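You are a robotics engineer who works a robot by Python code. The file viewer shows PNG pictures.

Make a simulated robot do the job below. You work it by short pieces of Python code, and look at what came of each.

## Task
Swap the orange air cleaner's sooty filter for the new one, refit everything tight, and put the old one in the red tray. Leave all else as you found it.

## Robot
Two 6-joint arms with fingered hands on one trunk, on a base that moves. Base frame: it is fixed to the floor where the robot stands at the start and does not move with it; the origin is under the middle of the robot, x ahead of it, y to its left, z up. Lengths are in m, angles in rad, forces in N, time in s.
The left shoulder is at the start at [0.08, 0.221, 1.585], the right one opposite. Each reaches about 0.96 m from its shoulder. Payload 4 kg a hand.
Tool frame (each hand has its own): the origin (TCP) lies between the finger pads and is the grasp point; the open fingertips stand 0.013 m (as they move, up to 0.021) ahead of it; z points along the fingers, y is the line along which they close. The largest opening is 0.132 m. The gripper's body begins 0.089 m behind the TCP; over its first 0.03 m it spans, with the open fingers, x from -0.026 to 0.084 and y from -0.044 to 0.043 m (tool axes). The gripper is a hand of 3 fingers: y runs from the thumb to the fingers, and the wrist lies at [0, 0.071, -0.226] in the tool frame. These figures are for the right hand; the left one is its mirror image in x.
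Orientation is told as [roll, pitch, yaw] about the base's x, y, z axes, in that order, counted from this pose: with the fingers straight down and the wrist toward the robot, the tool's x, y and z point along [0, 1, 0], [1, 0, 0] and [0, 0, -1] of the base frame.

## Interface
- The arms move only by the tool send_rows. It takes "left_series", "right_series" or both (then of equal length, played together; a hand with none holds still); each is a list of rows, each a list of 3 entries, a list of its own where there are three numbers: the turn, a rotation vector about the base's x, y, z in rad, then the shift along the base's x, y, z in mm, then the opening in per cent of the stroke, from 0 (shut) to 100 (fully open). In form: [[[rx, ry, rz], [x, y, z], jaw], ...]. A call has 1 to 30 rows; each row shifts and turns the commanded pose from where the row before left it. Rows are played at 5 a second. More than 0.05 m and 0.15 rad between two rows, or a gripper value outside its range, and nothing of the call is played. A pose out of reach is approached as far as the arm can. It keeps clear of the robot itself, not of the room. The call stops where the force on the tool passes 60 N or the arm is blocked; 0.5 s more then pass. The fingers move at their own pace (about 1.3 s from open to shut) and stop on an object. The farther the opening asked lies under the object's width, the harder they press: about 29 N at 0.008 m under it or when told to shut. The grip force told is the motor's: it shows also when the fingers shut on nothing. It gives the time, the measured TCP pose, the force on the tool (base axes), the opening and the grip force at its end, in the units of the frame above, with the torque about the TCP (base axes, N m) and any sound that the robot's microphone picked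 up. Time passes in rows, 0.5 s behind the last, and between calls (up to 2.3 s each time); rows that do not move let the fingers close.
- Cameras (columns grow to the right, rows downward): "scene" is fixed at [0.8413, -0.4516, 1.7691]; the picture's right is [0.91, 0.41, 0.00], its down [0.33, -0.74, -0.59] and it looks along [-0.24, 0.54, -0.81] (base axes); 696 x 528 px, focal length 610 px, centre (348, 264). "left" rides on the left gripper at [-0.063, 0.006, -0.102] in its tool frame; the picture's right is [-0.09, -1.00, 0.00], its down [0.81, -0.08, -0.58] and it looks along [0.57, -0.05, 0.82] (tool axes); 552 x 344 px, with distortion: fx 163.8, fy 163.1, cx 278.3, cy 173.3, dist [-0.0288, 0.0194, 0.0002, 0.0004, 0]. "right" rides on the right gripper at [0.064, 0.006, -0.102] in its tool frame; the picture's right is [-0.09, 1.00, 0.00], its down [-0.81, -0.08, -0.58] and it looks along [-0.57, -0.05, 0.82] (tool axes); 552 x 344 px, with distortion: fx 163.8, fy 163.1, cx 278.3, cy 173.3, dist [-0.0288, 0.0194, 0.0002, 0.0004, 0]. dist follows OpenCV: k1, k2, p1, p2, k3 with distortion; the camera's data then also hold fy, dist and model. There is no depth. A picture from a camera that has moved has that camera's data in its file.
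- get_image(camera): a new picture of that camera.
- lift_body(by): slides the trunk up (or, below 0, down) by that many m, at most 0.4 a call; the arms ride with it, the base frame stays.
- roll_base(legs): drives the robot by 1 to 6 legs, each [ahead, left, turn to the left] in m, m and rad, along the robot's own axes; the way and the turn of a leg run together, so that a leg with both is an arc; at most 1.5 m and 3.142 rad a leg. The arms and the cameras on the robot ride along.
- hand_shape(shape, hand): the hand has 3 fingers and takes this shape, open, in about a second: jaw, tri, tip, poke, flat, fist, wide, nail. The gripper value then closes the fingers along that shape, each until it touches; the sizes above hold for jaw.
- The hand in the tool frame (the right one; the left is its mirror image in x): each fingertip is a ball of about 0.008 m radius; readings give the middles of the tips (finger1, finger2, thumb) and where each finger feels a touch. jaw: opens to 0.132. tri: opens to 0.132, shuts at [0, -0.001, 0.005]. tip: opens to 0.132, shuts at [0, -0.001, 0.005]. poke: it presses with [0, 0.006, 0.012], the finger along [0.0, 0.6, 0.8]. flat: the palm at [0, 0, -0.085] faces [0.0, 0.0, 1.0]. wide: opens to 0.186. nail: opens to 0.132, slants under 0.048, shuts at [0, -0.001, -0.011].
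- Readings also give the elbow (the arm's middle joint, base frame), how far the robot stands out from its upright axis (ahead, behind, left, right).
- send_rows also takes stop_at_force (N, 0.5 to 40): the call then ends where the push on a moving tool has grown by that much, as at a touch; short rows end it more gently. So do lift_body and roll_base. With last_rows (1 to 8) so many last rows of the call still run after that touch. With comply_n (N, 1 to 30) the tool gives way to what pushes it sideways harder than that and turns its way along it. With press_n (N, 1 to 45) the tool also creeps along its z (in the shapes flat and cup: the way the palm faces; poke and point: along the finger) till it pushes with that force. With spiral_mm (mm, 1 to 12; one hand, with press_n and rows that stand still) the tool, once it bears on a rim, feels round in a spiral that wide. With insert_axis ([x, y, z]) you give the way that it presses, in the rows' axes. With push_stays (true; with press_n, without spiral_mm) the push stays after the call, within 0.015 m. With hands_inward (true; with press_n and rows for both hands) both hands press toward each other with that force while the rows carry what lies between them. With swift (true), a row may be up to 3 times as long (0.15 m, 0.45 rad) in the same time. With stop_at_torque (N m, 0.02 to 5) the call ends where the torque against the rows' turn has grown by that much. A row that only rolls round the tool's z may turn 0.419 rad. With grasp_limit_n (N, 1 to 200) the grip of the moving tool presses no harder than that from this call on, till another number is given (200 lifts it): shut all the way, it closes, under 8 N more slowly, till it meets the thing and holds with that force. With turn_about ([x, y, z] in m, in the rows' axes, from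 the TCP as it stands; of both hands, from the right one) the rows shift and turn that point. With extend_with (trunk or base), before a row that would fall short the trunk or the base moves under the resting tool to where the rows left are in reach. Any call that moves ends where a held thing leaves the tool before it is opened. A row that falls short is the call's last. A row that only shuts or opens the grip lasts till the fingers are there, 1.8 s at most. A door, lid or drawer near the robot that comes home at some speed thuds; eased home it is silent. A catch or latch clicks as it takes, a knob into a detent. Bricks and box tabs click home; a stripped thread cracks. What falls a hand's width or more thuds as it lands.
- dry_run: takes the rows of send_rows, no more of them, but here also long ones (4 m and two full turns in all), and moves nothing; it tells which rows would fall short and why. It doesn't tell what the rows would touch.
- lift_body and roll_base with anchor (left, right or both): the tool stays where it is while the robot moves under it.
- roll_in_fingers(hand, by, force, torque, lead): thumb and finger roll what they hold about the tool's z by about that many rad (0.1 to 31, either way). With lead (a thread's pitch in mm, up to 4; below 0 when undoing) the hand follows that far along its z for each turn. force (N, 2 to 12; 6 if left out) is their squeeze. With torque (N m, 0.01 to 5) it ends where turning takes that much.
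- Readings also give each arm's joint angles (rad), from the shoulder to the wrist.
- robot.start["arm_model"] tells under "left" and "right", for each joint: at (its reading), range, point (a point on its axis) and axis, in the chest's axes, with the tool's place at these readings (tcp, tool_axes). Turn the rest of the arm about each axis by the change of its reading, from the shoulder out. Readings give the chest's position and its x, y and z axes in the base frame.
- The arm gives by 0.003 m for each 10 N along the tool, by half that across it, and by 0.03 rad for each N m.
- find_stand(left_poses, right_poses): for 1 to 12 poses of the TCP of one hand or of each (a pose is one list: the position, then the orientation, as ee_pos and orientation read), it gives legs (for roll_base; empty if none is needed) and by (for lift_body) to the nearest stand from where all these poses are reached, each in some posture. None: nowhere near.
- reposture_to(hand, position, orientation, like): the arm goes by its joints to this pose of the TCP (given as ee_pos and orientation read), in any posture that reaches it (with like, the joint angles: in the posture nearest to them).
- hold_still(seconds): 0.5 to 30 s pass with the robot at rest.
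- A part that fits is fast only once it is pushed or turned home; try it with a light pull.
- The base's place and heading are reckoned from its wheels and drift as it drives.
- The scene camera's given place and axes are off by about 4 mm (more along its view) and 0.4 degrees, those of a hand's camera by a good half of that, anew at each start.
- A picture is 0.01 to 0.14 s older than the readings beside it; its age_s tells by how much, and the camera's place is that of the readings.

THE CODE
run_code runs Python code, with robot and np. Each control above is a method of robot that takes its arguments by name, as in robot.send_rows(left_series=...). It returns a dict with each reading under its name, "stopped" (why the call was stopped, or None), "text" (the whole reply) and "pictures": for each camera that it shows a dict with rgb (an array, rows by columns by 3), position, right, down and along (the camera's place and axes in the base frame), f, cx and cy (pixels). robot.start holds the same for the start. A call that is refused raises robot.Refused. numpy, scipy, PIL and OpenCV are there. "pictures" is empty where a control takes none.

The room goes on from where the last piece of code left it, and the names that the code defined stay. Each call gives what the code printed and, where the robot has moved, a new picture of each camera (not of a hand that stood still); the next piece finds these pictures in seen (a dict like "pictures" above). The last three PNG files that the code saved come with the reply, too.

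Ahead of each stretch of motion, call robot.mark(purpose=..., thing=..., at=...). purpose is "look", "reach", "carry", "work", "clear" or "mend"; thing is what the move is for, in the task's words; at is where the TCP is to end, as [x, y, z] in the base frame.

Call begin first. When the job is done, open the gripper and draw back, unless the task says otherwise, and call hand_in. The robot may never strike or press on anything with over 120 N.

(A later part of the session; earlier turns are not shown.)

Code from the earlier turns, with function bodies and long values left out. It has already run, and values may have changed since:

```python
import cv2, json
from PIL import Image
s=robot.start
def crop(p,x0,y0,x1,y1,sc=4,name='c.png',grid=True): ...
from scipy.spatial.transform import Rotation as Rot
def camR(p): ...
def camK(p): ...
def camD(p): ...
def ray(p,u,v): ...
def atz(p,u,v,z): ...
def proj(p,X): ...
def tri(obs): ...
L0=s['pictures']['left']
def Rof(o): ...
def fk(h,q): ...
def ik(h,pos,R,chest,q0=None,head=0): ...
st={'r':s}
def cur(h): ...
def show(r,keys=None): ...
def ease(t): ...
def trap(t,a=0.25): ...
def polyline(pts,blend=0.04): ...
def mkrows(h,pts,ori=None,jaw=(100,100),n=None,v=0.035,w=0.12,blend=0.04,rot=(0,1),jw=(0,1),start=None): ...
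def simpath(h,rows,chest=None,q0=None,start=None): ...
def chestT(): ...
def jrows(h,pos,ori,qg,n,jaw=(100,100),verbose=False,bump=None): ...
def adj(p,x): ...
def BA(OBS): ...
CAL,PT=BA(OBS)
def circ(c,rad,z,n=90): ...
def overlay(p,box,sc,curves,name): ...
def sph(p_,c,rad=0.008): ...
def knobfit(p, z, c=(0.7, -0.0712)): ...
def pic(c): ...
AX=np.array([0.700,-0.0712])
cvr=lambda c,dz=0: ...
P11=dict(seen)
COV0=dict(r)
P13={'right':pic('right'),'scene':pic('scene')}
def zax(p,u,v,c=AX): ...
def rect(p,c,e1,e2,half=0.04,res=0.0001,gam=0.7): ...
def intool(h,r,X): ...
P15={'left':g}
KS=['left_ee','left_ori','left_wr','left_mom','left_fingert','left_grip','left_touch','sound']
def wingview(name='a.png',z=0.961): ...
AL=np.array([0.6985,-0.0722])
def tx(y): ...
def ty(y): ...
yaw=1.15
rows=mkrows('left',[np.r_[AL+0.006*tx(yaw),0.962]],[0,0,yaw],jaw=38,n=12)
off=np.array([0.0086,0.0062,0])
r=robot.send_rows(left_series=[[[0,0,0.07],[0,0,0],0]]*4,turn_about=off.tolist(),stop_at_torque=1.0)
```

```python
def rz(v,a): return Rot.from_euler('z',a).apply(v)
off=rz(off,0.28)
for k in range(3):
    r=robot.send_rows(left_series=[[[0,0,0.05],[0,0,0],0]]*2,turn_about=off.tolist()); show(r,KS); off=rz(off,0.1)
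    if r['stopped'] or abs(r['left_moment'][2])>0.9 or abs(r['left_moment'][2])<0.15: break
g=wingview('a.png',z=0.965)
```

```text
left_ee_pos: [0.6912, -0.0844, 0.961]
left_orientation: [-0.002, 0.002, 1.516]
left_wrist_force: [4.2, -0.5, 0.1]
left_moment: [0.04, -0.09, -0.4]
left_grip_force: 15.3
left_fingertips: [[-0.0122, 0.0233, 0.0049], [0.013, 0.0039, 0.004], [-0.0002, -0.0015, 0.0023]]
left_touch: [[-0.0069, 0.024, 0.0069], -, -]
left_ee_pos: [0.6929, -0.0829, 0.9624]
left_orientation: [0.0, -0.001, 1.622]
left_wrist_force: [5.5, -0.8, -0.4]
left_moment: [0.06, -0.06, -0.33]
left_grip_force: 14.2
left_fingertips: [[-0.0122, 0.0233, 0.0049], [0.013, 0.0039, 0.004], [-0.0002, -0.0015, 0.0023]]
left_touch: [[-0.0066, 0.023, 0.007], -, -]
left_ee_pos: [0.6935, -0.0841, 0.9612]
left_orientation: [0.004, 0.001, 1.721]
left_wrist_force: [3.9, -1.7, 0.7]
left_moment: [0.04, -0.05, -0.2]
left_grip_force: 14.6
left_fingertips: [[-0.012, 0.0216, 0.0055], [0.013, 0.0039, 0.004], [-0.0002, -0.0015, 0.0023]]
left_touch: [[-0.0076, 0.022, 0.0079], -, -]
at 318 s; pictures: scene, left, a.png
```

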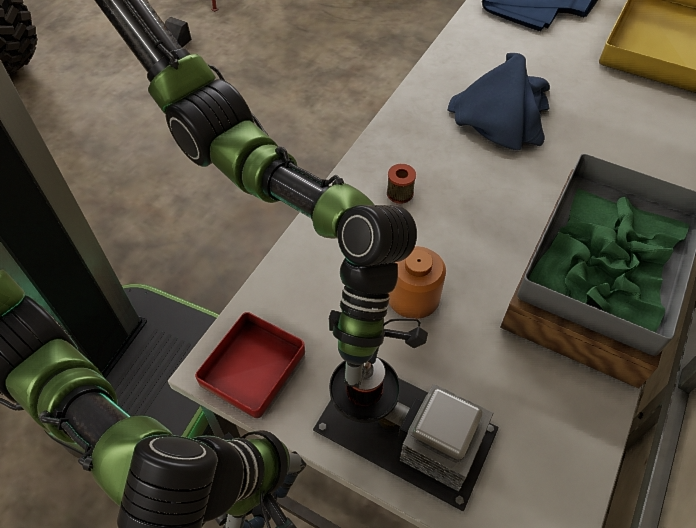

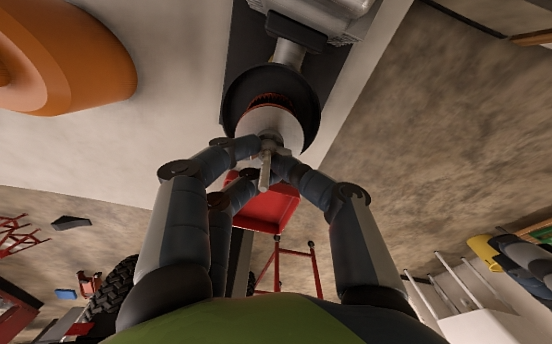

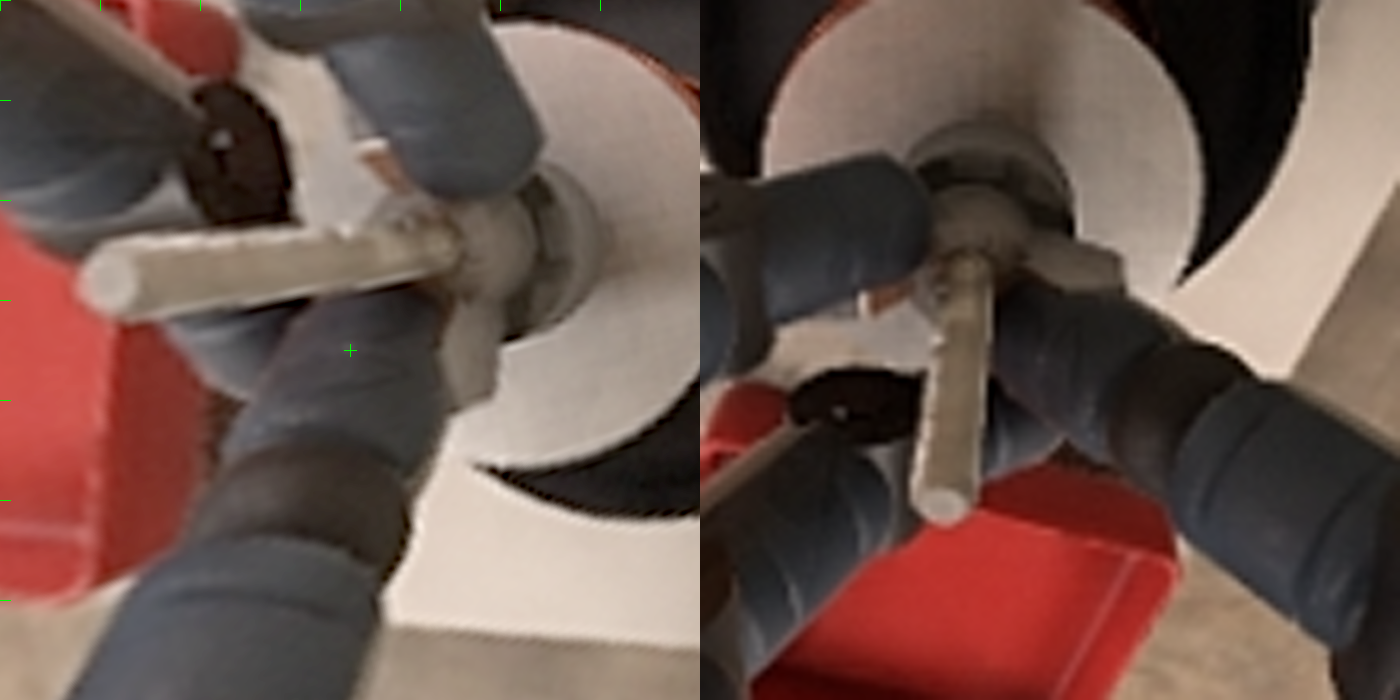

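```python
rows=[[[0,0,a],[0,0,0.03],0] for a in (0.06,0.12,0.14,0.14,0.14,0.09,0.04)]
print(robot.dry_run(left_series=rows,turn_about=off.tolist())['text'].split('\n')[0])
r=robot.send_rows(left_series=rows,turn_about=off.tolist()); show(r,KS+['left_joint']); off=rz(off,0.73)
g=wingview('a.png',z=0.965)
# thumb outline in the tool's x=0 plane at several openings
def side(p,rr_):
    P_,R_=np.array(rr_['left_ee_pos']),Rof(rr_['left_orientation'])
    return rect(adj(p,CAL['left']),P_+R_@np.array([0,-0.05,-0.02]),-R_[:,1],-R_[:,2],half=0.05,res=0.0002)
Image.fromarray(np.hstack([side(L0,s),side(P11['left'],COV0)])).save('b.png')
```

```text
every row is in reach
left_ee_pos: [0.7027, -0.0847, 0.9625]
left_orientation: [-0.001, 0.002, 2.455]
left_wrist_force: [4.3, -1.0, 0.8]
left_moment: [0.05, -0.01, -0.06]
left_grip_force: 14.4
left_fingertips: [[-0.012, 0.0216, 0.0055], [0.013, 0.0039, 0.004], [-0.0002, -0.0015, 0.0023]]
left_touch: [[-0.0077, 0.0206, 0.0083], -, [0.0011, 0.0031, 0.0036]]
left_joint angles: [-0.429, 0.738, 0.0, 1.122, 0.178, -1.178, 2.875]
at 320 s; pictures: scene, left, a.png, b.png
```

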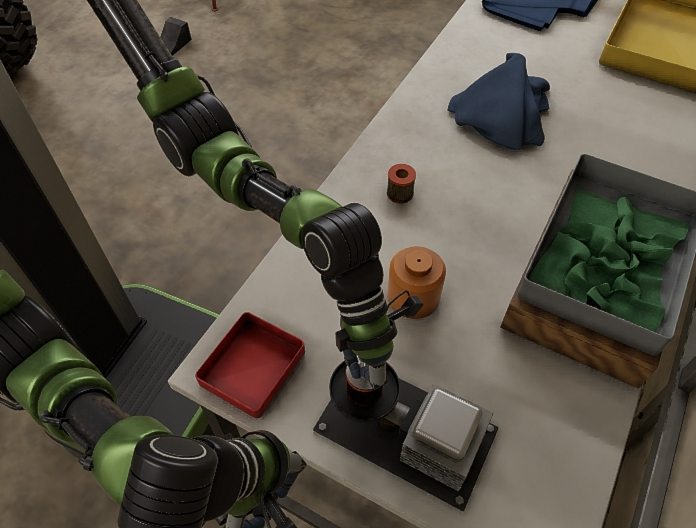

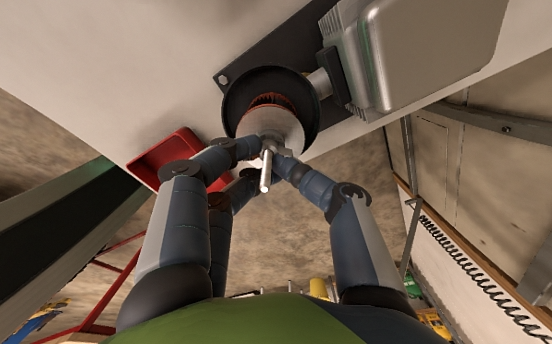

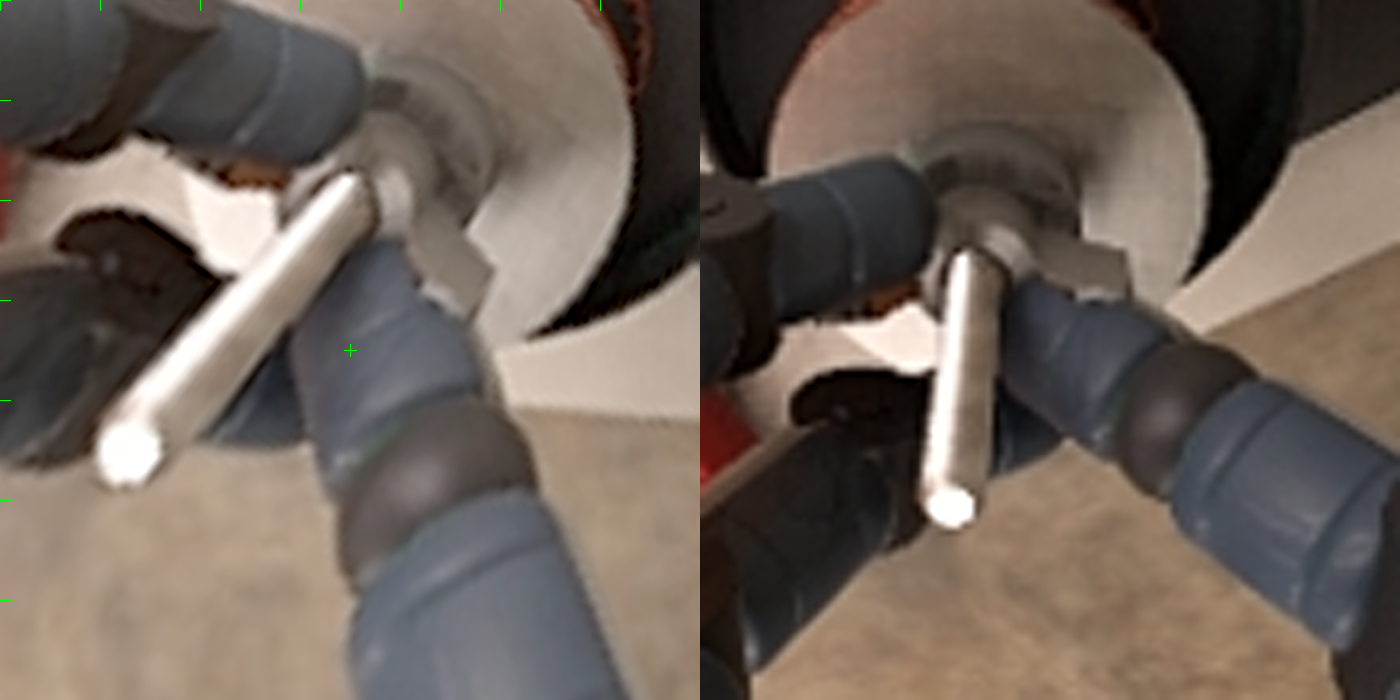

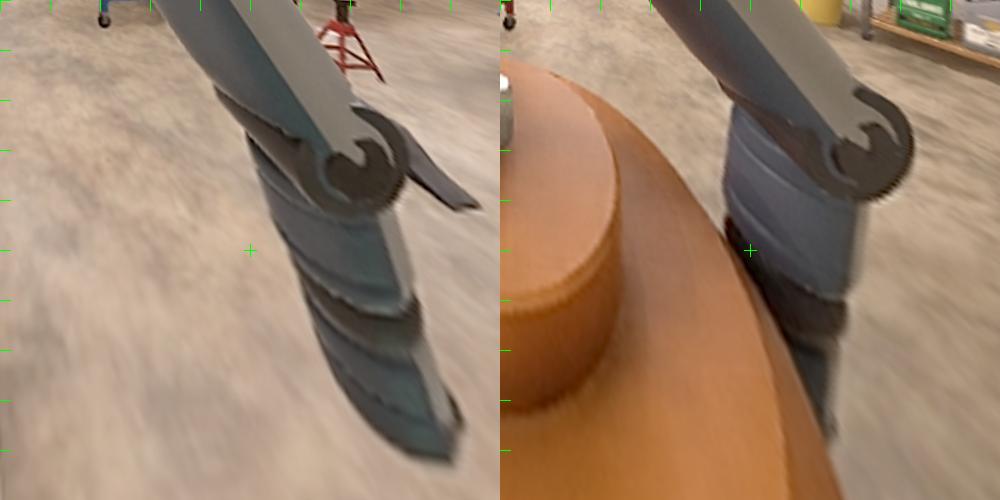

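```python
AL=np.array([0.6985,-0.0727]); RHO=0.0172; YO=2.1; TH=0.0585
def thumb_tcp(phi,z,rho=RHO,yaw=YO,ax=None):
    ax=AL if ax is None else ax
    return np.r_[ax+rho*np.array([np.cos(phi),np.sin(phi)])+TH*ty(yaw),z]
start=(np.array([0.7024,-0.0842,0.962]),Rof([0,0,2.455]))
rows=[[[0,0,0],[0,0,0],77]]+mkrows('left',[thumb_tcp(-1.62,0.964,rho=0.019)],[0,0,YO],jaw=77,n=7,start=start)
p,R=start
for rv,d,j in rows:
    p=p+np.array(d)/1000;R=Rot.from_rotvec(rv).as_matrix()@R; t=p+R@[0,-TH,0.004]; v=t[:2]-AL; print(np.hypot(*v).round(4),np.arctan2(v[1],v[0]).round(2),end=' | ')
r=robot.send_rows(left_series=rows); show(r,KS+['gap'])
def axview(name='a.png',z=0.965,half=0.035,ax=None):
    ax=AL if ax is None else ax
    g=pic('left'); p=adj(g,CAL['left'])
    a=rect(p,[ax[0],ax[1],z],[1,0,0],[0,1,0],half=half)
    u,v=proj(p,[ax[0],ax[1],z])[0].astype(int); 
    b=cv2.resize(g['rgb'][v-50:v+70,u-60:u+60],(700,700),interpolation=cv2.INTER_CUBIC)
    P_,R_=cur('left'); t=P_+R_@np.array(st['r']['left_fingertips'][2])
    for pts,col in [(sph(p,t),(0,255,0)),(circ(ax,0.003,0.997,16),(255,0,0)),(circ(ax,0.0286,0.936,60),(0,255,255))]:
        for uu,vv in proj(p,pts): cv2.circle(b,(int((uu-(u-60)+.5)*700/120),int((vv-(v-50)+.5)*700/120)),1,col,-1)
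    Image.fromarray(np.hstack([a[:700,:700],b])).save(name); print('thumb rel',(t[:2]-ax).round(4),t[2].round(4)); return g
g=axview()
```

```text
0.0691 -0.78 | 0.0662 -0.79 | 0.0577 -0.83 | 0.0475 -0.9 | 0.0374 -1.01 | 0.0277 -1.19 | 0.0208 -1.48 | 0.019 -1.62 | left_ee_pos: [0.6666, -0.0428, 0.9647]
left_orientation: [0.004, 0.004, 2.105]
left_wrist_force: [-0.7, -0.7, -0.5]
left_moment: [0.04, -0.02, 0.0]
left_finger_gap: 0.1007
left_grip_force: 0.1
left_fingertips: [[-0.0121, 0.059, 0.0053], [0.0114, 0.0597, 0.0053], [-0.0002, -0.0594, 0.0039]]
right_finger_gap: 0.0287
thumb rel [-0.0015 -0.0211] 0.961
at 324 s; pictures: scene, left, a.png
```

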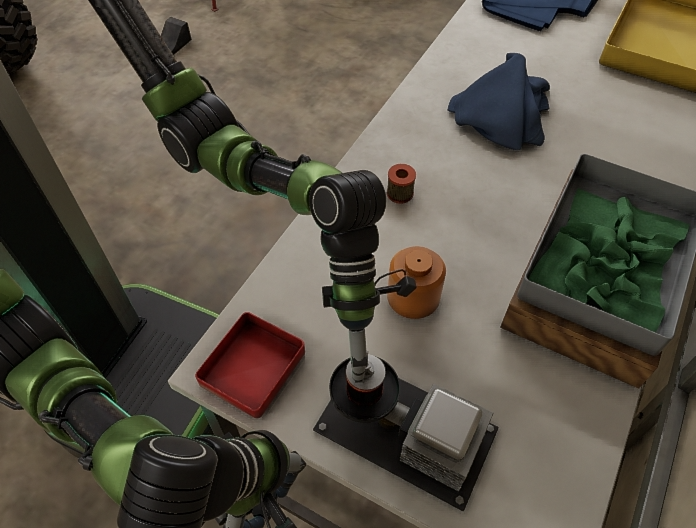

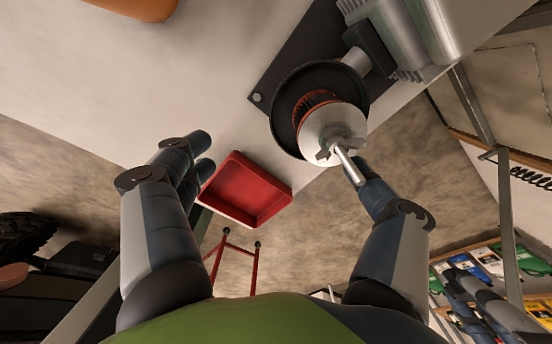

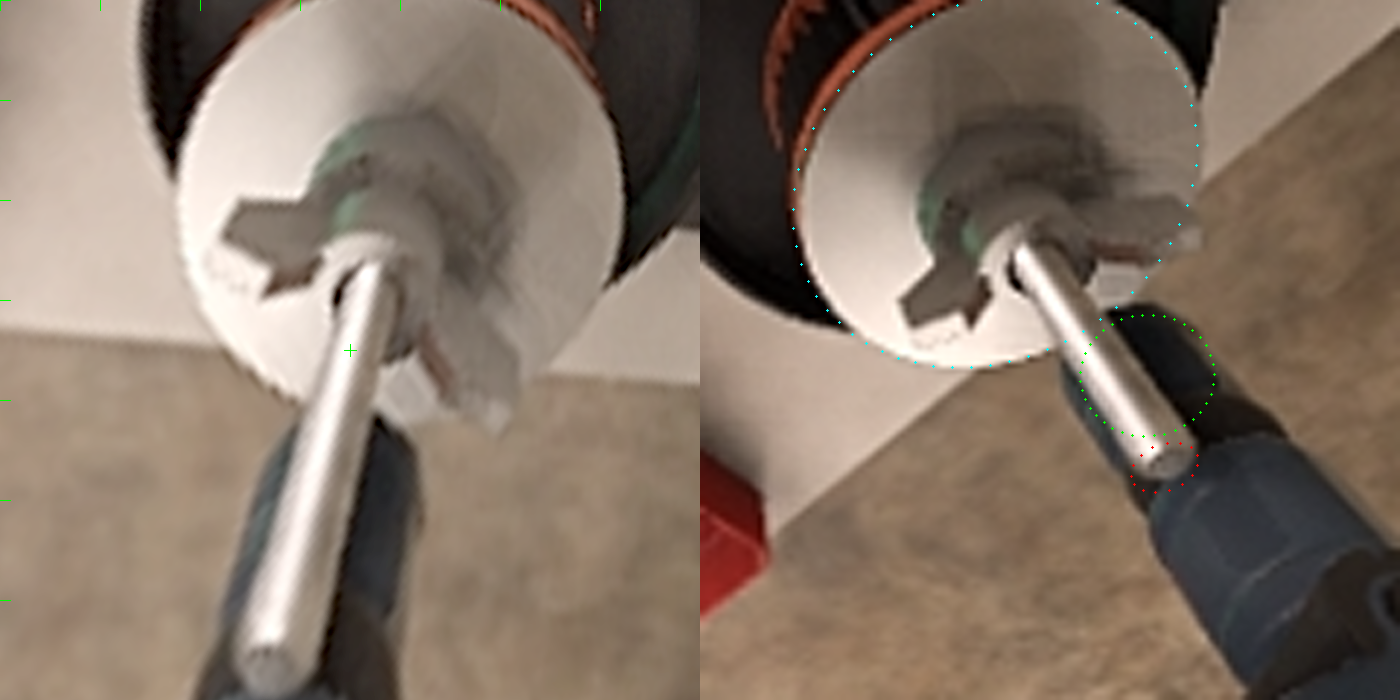

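```python
orb=dict(rel=np.array([-0.0015,-0.021]),phi=-1.64,turns=0.0)
def orbit(dphi,n,jaw=77,dz0=0.0,pitch=1.5,rho=RHO,ramp=3,corr=(0,0)):
    T=np.linspace(0,1,n+1); u=trap(T,0.08); ph=orb['phi']+dphi*u
    r0=np.hypot(*orb['rel']); k=np.clip(np.arange(n+1)/ramp,0,1); rr_=r0+(rho-r0)*k
    Q=np.stack([rr_*np.cos(ph)+corr[0]*k,rr_*np.sin(ph)+corr[1]*k,dz0*k+pitch*1e-3*dphi*u/(2*np.pi)],1); Q[0,:2]=orb['rel']
    orb['rel']=rho*np.array([np.cos(ph[-1]),np.sin(ph[-1])]); orb['phi']=ph[-1]; orb['turns']+=dphi/2/np.pi
    return [[[0,0,0],(d*1000).tolist(),jaw] for d in np.diff(Q,axis=0)]
rows=orbit(2*np.pi*1.25,28,dz0=-0.0015)
r=robot.send_rows(left_series=rows,stop_at_force=12); show(r,KS+['time'])
g=axview()
```

```text
time_s: 330.8
left_ee_pos: [0.6867, -0.0229, 0.9658]
left_orientation: [0.004, 0.006, 2.103]
left_wrist_force: [-0.5, -1.6, 0.2]
left_moment: [-0.03, -0.02, -0.03]
left_grip_force: 0.0
left_fingertips: [[-0.0121, 0.059, 0.0053], [0.0114, 0.0597, 0.0053], [0.0004, -0.0612, 0.0037]]
left_touch: [-, -, [-0.0009, -0.0535, 0.0017]]
thumb rel [ 0.0189 -0.0032] 0.9625
at 331 s; pictures: scene, left, a.png
```

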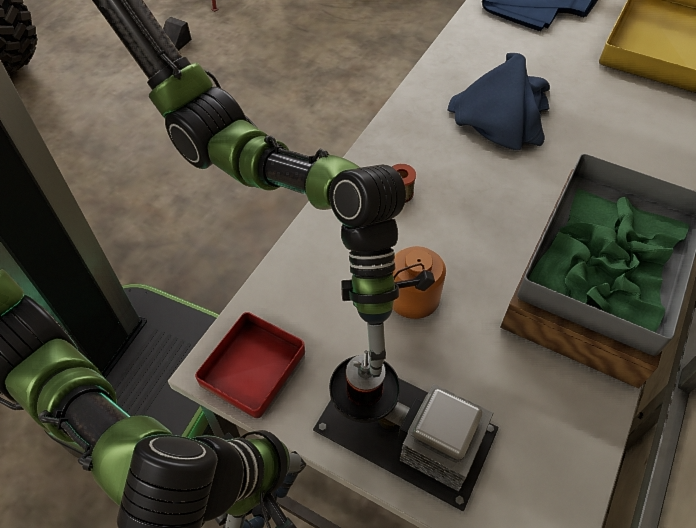

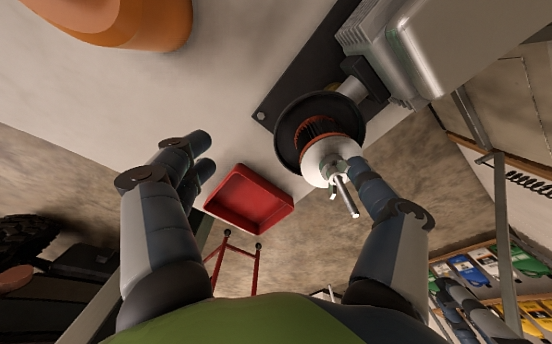

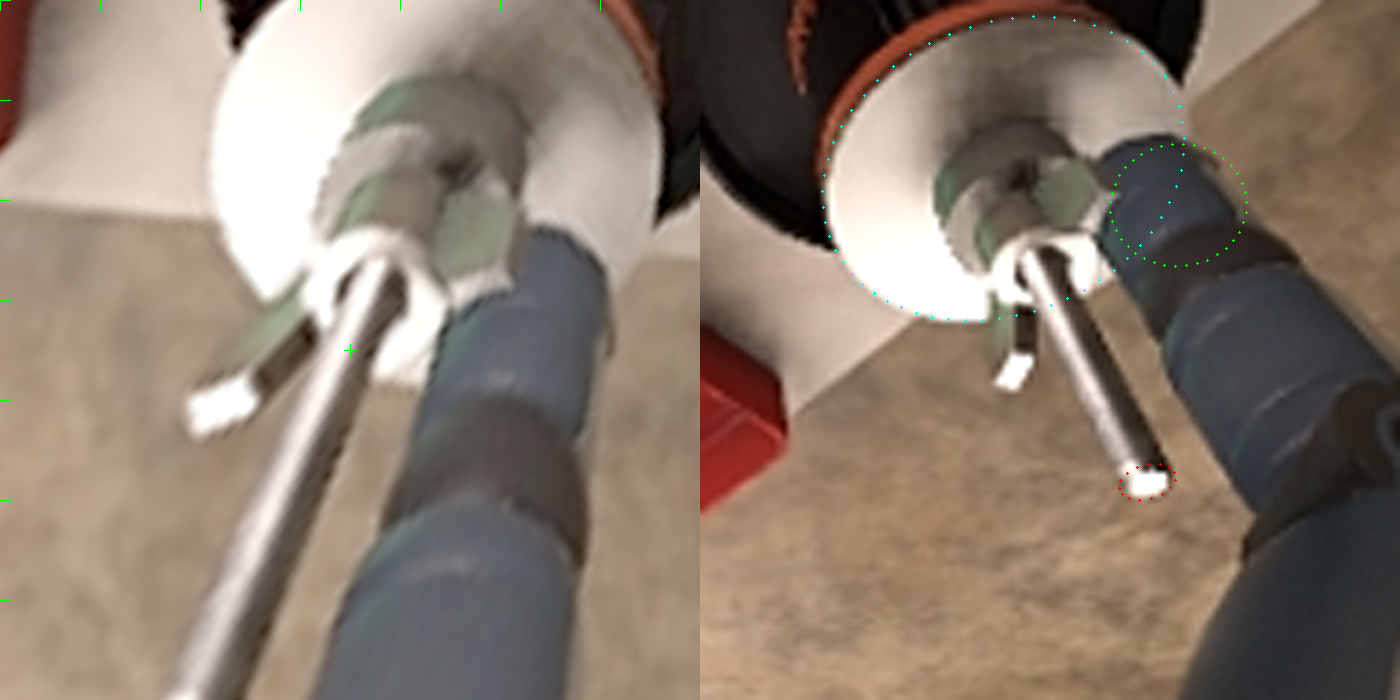

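```python
G=[g]
rows=orbit(2*np.pi*2,30,dz0=-0.0005)
r=robot.send_rows(left_series=rows,stop_at_force=12); show(r,KS+['time'])
g=axview(); G.append(g)
def vview(g,half=0.03):
    p=adj(g,CAL['left']); d=np.r_[AL,0]-np.r_[p['position'][:2],0]; d/=np.linalg.norm(d)
    return rect(p,[AL[0],AL[1],0.97],np.cross(d,[0,0,1]),[0,0,1],half=half+0.005)
Image.fromarray(np.hstack([vview(x) for x in G[-2:]])).save('b.png')
```

```text
time_s: 340.5
left_ee_pos: [0.686, -0.0218, 0.9663]
left_orientation: [0.002, 0.006, 2.103]
left_wrist_force: [0.2, -1.6, 0.5]
left_moment: [-0.03, -0.03, -0.06]
left_grip_force: 0.1
left_fingertips: [[-0.0121, 0.059, 0.0053], [0.0114, 0.0597, 0.0053], [0.0004, -0.0612, 0.0037]]
left_touch: [-, -, [-0.0014, -0.0544, 0.0023]]
thumb rel [ 0.0182 -0.0021] 0.963
at 341 s; pictures: scene, a.png, b.png
```

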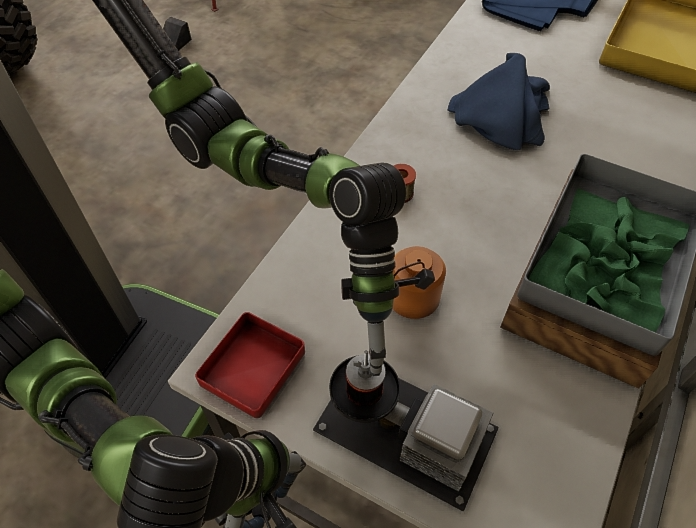

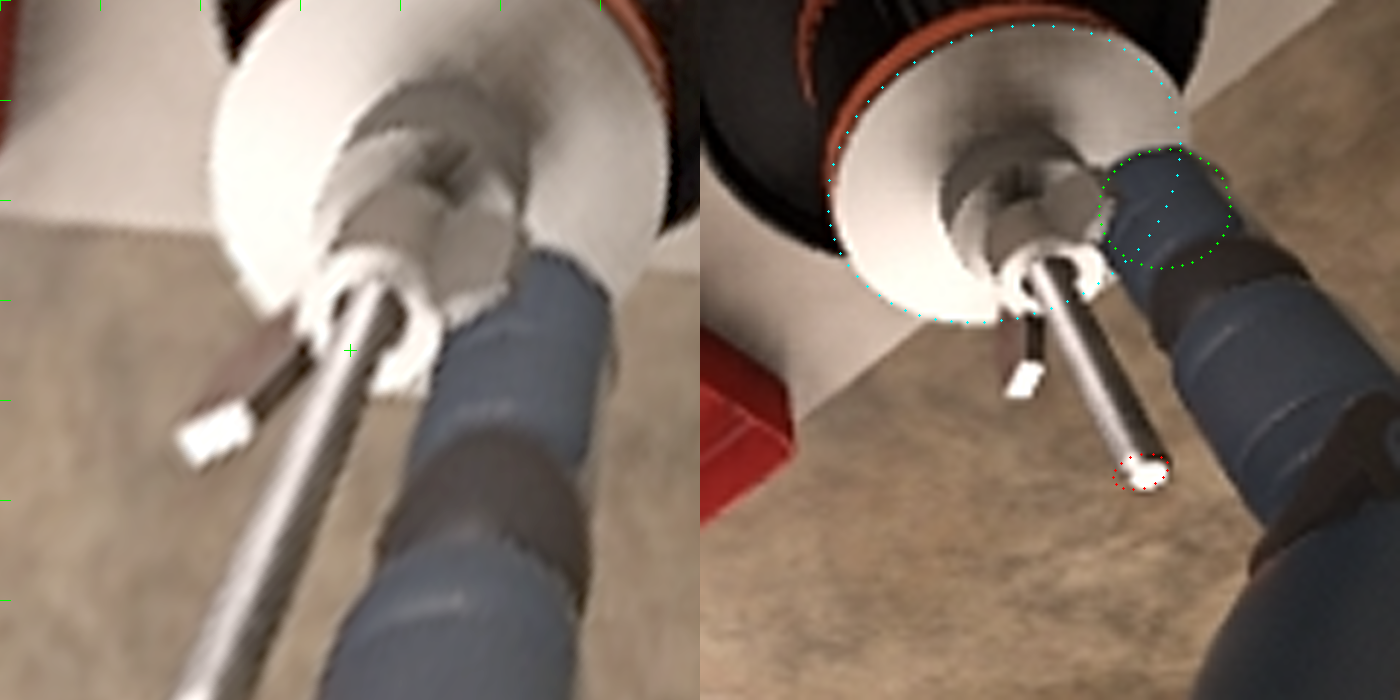

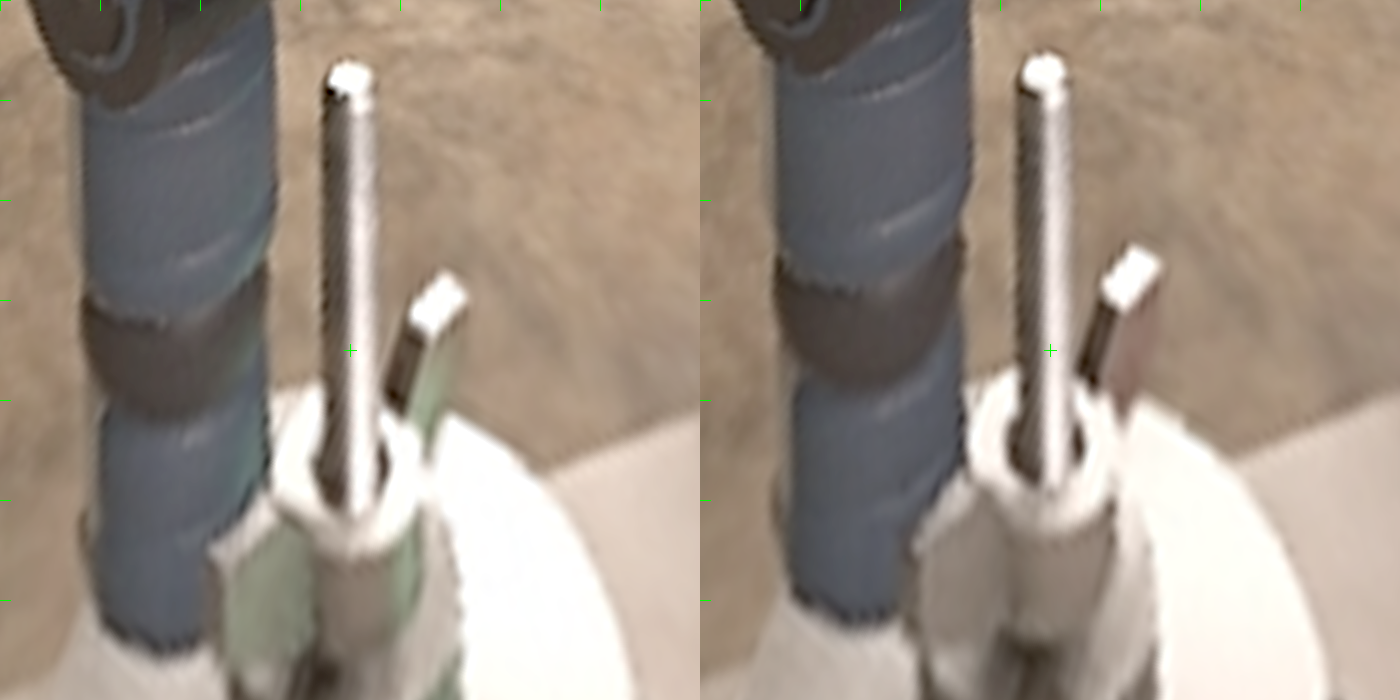

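```python
rows=orbit(2*np.pi*2,30,dz0=-0.001,pitch=1.0)
r=robot.send_rows(left_series=rows,stop_at_force=12); show(r,KS+['time'])
g=axview(); G.append(g)
Image.fromarray(np.hstack([vview(x) for x in G[-2:]])).save('b.png')
```

```text
time_s: 350.0
left_ee_pos: [0.6858, -0.021, 0.9687]
left_orientation: [0.004, 0.006, 2.105]
left_wrist_force: [-0.7, 0.0, 0.7]
left_moment: [0.04, -0.03, 0.02]
left_grip_force: 0.0
left_fingertips: [[-0.0121, 0.059, 0.0053], [0.0114, 0.0597, 0.0053], [0.0002, -0.0594, 0.0044]]
thumb rel [0.0174 0.0004] 0.9647
at 350 s; pictures: scene, a.png, b.png
```

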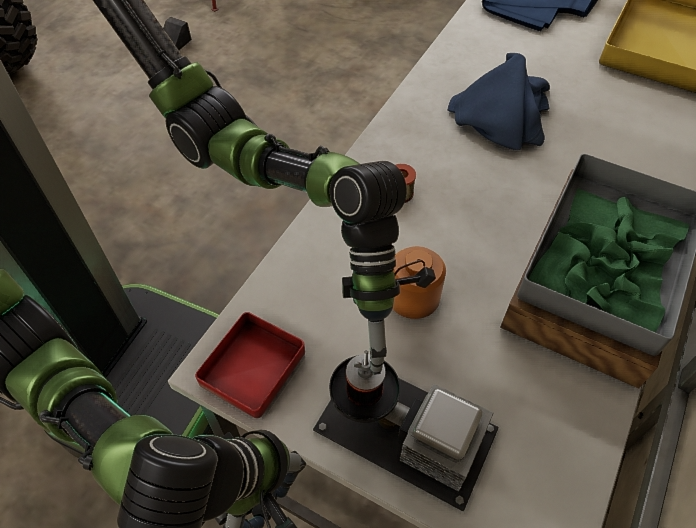

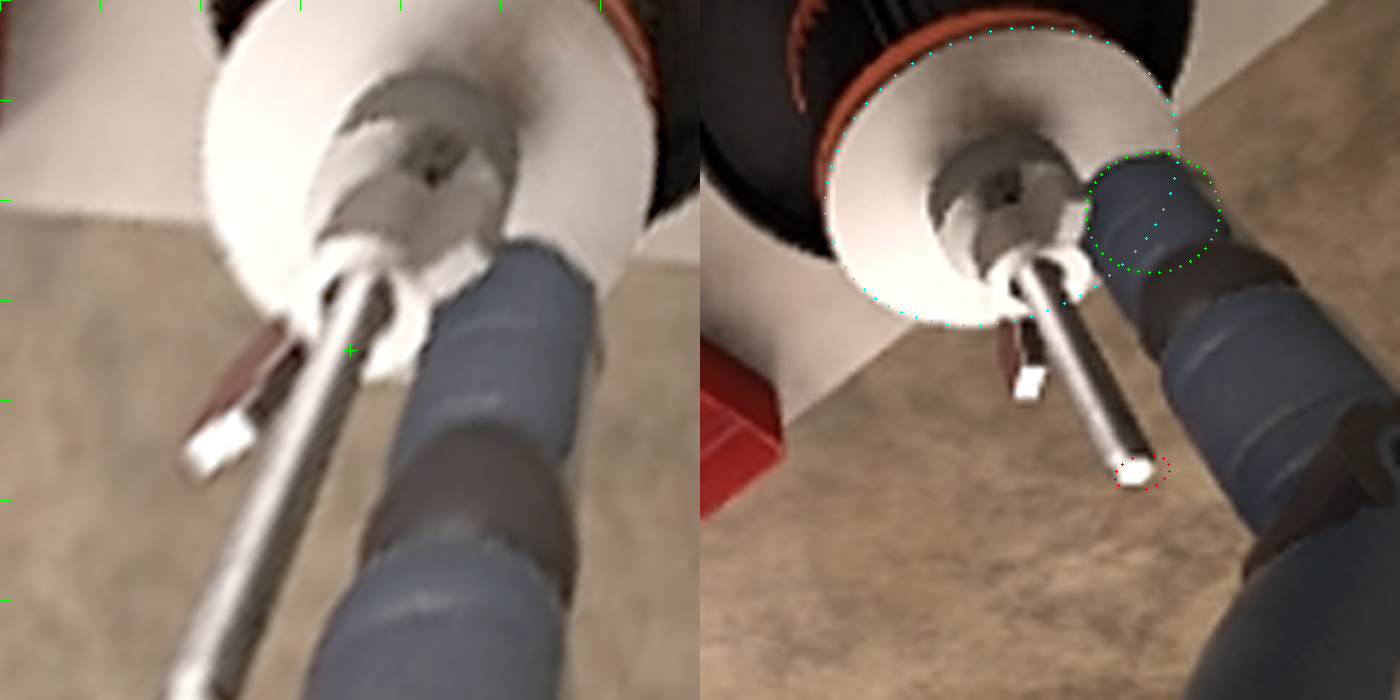

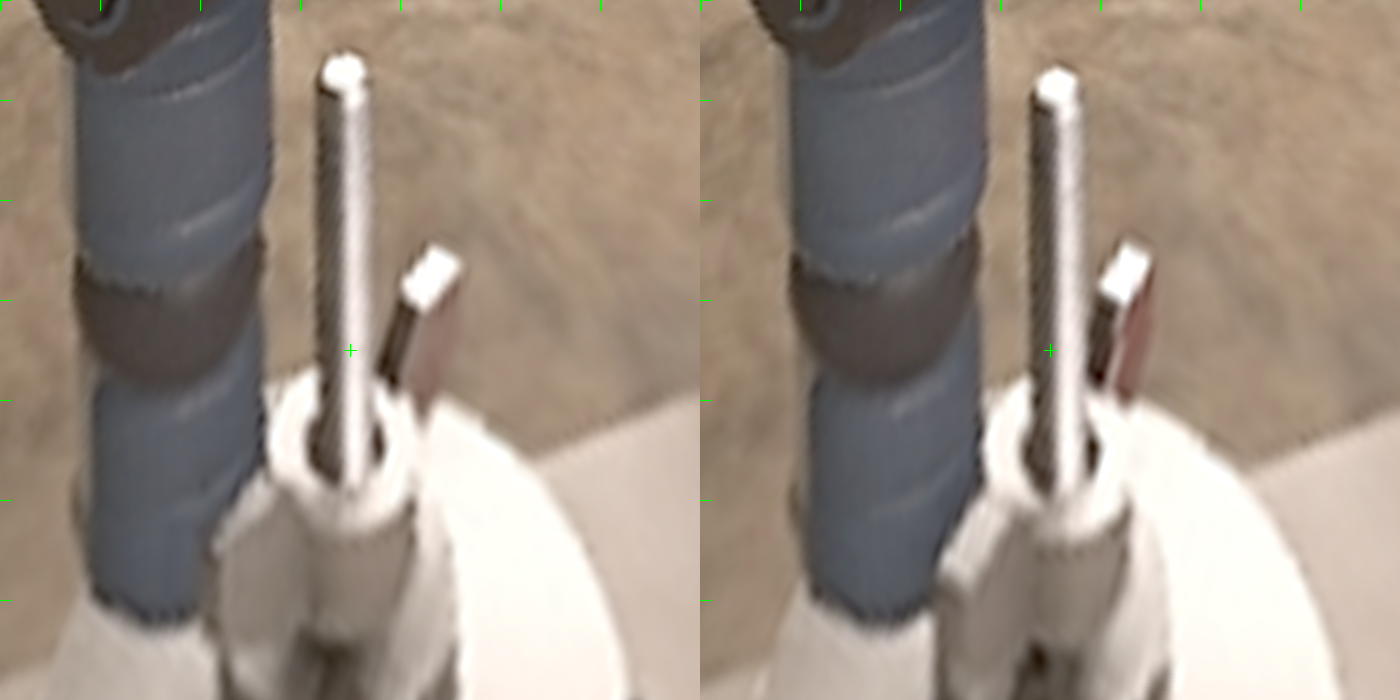

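```python
p=adj(P15['left'],CAL['left'])
e=np.array([np.cos(1.489),np.sin(1.489),0]); nrm=np.array([e[1],-e[0],0])
X=atz(p,283.2,193.5,0.9968)
a=rect(p,np.r_[X[:2],0.96]+0.0015*nrm,e,[0,0,1],half=0.03,res=0.00008)
b=rect(p,np.r_[X[:2],0.96]+0.007*nrm,e,[0,0,1],half=0.03,res=0.00008)
Image.fromarray(np.hstack([a,b])).save('a.png')
pr=adj(P13['right'],CAL['right'])
cv_=[circ(AX,0.0286,0.935),circ(AX,0.0115,0.935,40),circ(AX,0.0115,0.944,40),circ(AX,0.007,0.958,30),circ(AX,0.0286,0.875),circ(AX,0.054,0.882)]
overlay(pr,(100,125,200,205),10,cv_,'b.png')
overlay(p,(235,100,330,200),9,[circ(X,0.0286,0.935),circ(X,0.0115,0.935,40),circ(X,0.0115,0.944,40),circ(X,0.007,0.944,30),circ(X,0.007,0.957,30)],'c.png')
```

```text
at 350 s; pictures: a.png, b.png, c.png
```

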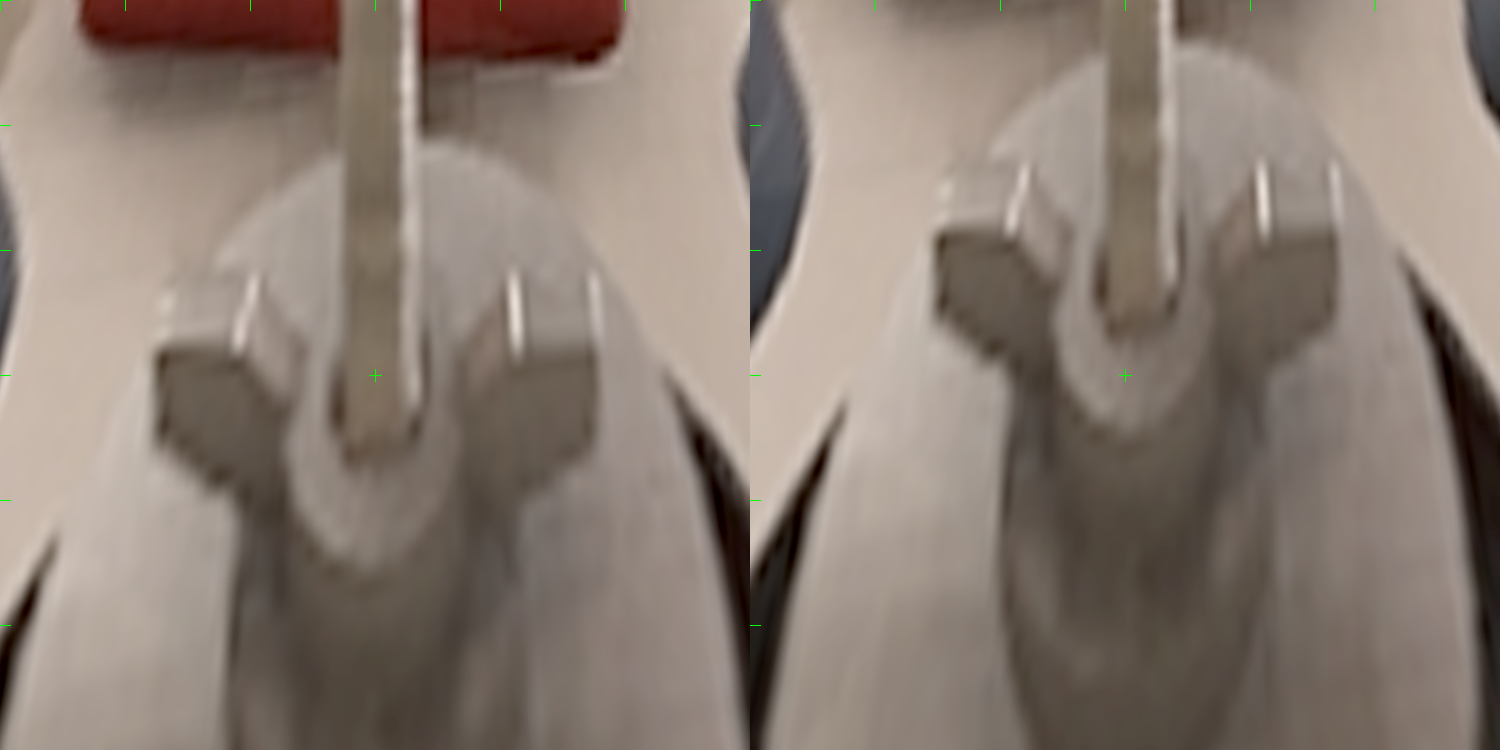

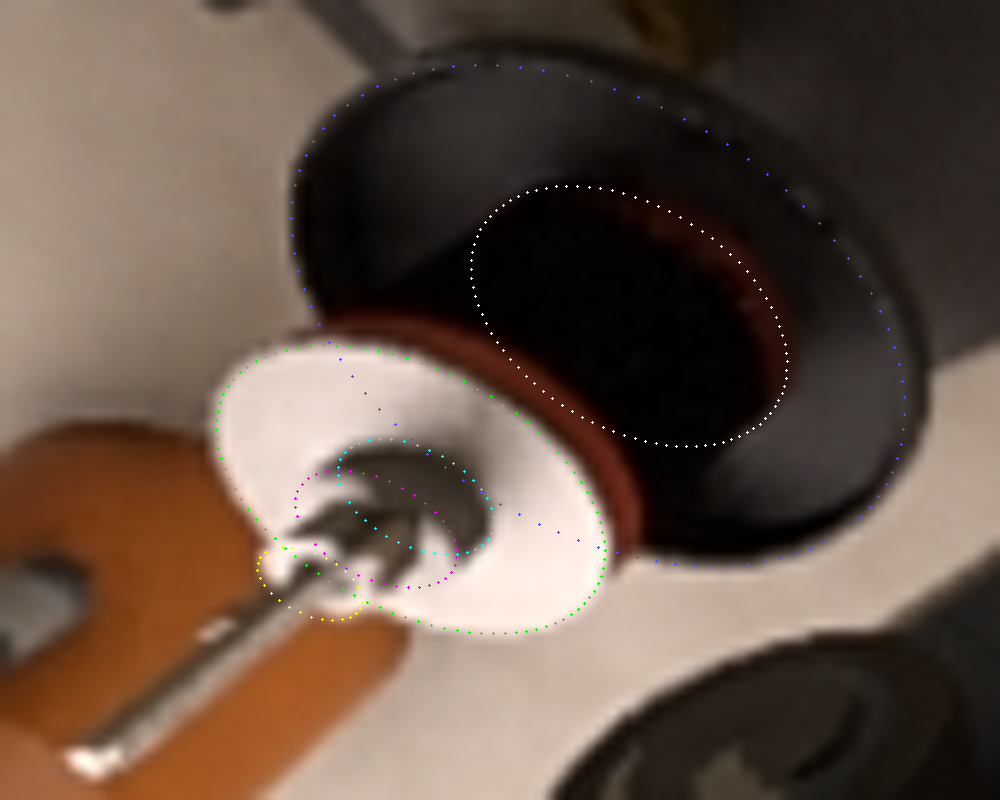

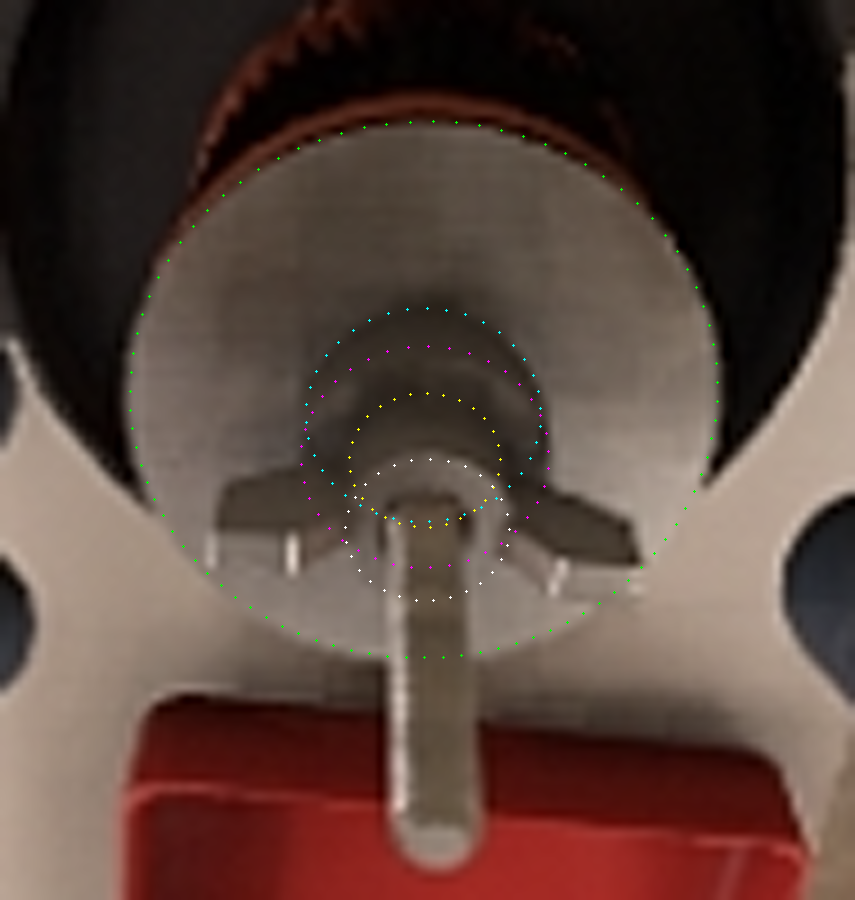

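```python
robot.mark(purpose='reach',thing="filter's wing nut",at=[0.6995,-0.0745,0.9605])
yaw=2.21
start=(np.array([0.6862,-0.0222,0.968]),Rof([0.003,0.005,2.103]))
rows=mkrows('left',[np.r_[AL-0.002*ty(yaw),0.9605]],[0,0,yaw],jaw=(77,32),n=7,jw=(0.35,1),start=start)
r=robot.send_rows(left_series=rows); show(r,KS)
g=axview(z=0.967)
```

```text
left_ee_pos: [0.6987, -0.0737, 0.9603]
left_orientation: [0.0, -0.007, 2.207]
left_wrist_force: [0.3, 0.2, -0.7]
left_moment: [-0.03, -0.01, -0.01]
left_grip_force: 1.3
left_fingertips: [[-0.0125, 0.0336, 0.0057], [0.0126, 0.0331, 0.0044], [-0.0009, -0.0335, 0.0042]]
thumb rel [ 0.0208 -0.0274] 0.9559
at 352 s; pictures: scene, left, a.png
```

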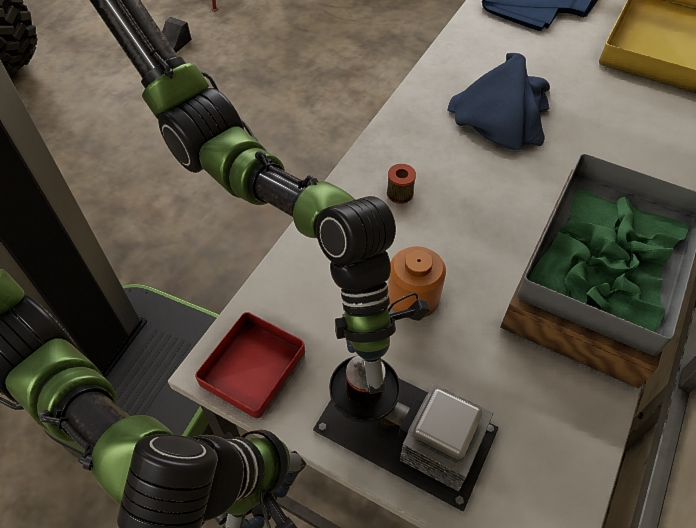

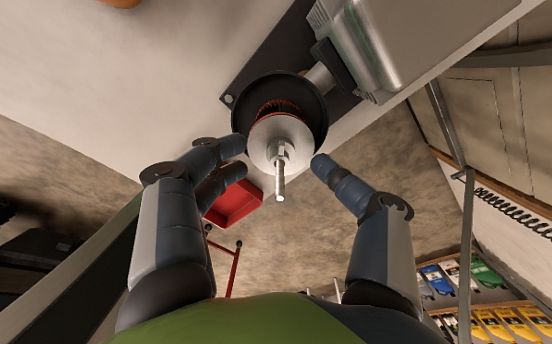

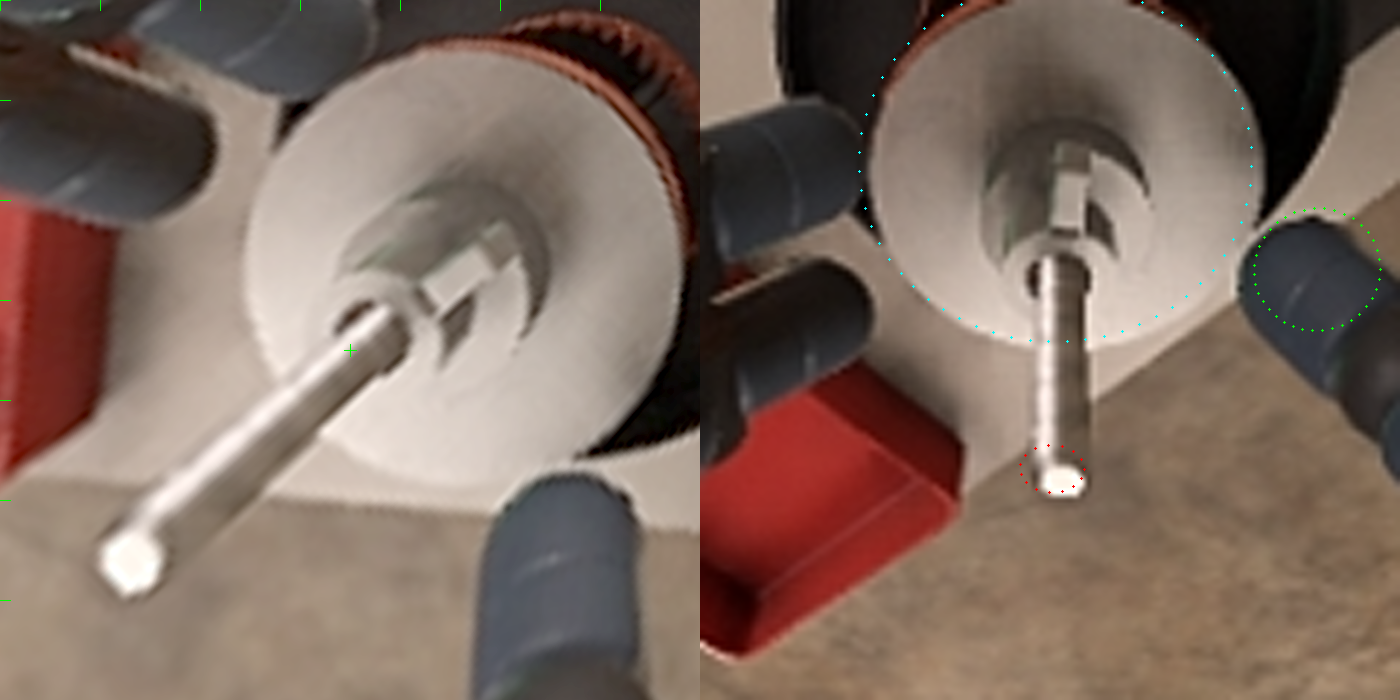

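```python
d=-1.5*ty(2.21)
r=robot.send_rows(left_series=[[[0,0,0],[d[0],d[1],0.3],26],[[0,0,0],[0,0,0],0],[[0,0,0],[0,0,0],0]],grasp_limit_n=8); show(r,KS+['left_finger_gap'])
NUT0=dict(r); GN0=pic('left'); crop(GN0,235,120,325,215,9,'a.png')
robot.mark(purpose='carry',thing="filter's wing nut",at=[0.60,0.10,0.82])
r=robot.send_rows(left_series=[[[0,0,0],[0,0,z],0] for z in [1,2,3,4,5,5,5,5,5,5,5,5,5,5,5]],stop_at_force=5); show(r,KS+['left_finger_gap'])
NUT1=dict(r); GN1=pic('left'); crop(GN1,235,120,325,215,9,'b.png')
```

```text
left_ee_pos: [0.6998, -0.0745, 0.9611]
left_orientation: [0.0, -0.007, 2.207]
left_wrist_force: [0.4, 0.3, -0.5]
left_moment: [0.03, 0.01, 0.03]
left_finger_gap: 0.008
left_grip_force: 5.8
left_fingertips: [[-0.0122, 0.0126, 0.0056], [0.0123, 0.0118, 0.0045], [0.0003, -0.0116, 0.0038]]
left_touch: [[-0.0062, 0.0093, 0.0114], [0.0073, 0.0101, 0.012], [-0.0003, -0.0059, 0.0057]]
left_ee_pos: [0.7006, -0.0741, 1.0255]
left_orientation: [-0.001, -0.006, 2.206]
left_wrist_force: [0.0, 0.2, -0.7]
left_moment: [-0.01, -0.04, 0.0]
left_finger_gap: 0.0071
left_grip_force: 8.0
left_fingertips: [[-0.0115, 0.0107, 0.0045], [0.0123, 0.0104, 0.004], [0.0003, -0.0116, 0.0038]]
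left_touch: [[-0.0105, 0.0054, 0.0051], [0.0104, 0.0054, 0.0056], [-0.0002, -0.0049, 0.004]]
at 359 s; pictures: scene, left, a.png, b.png
```

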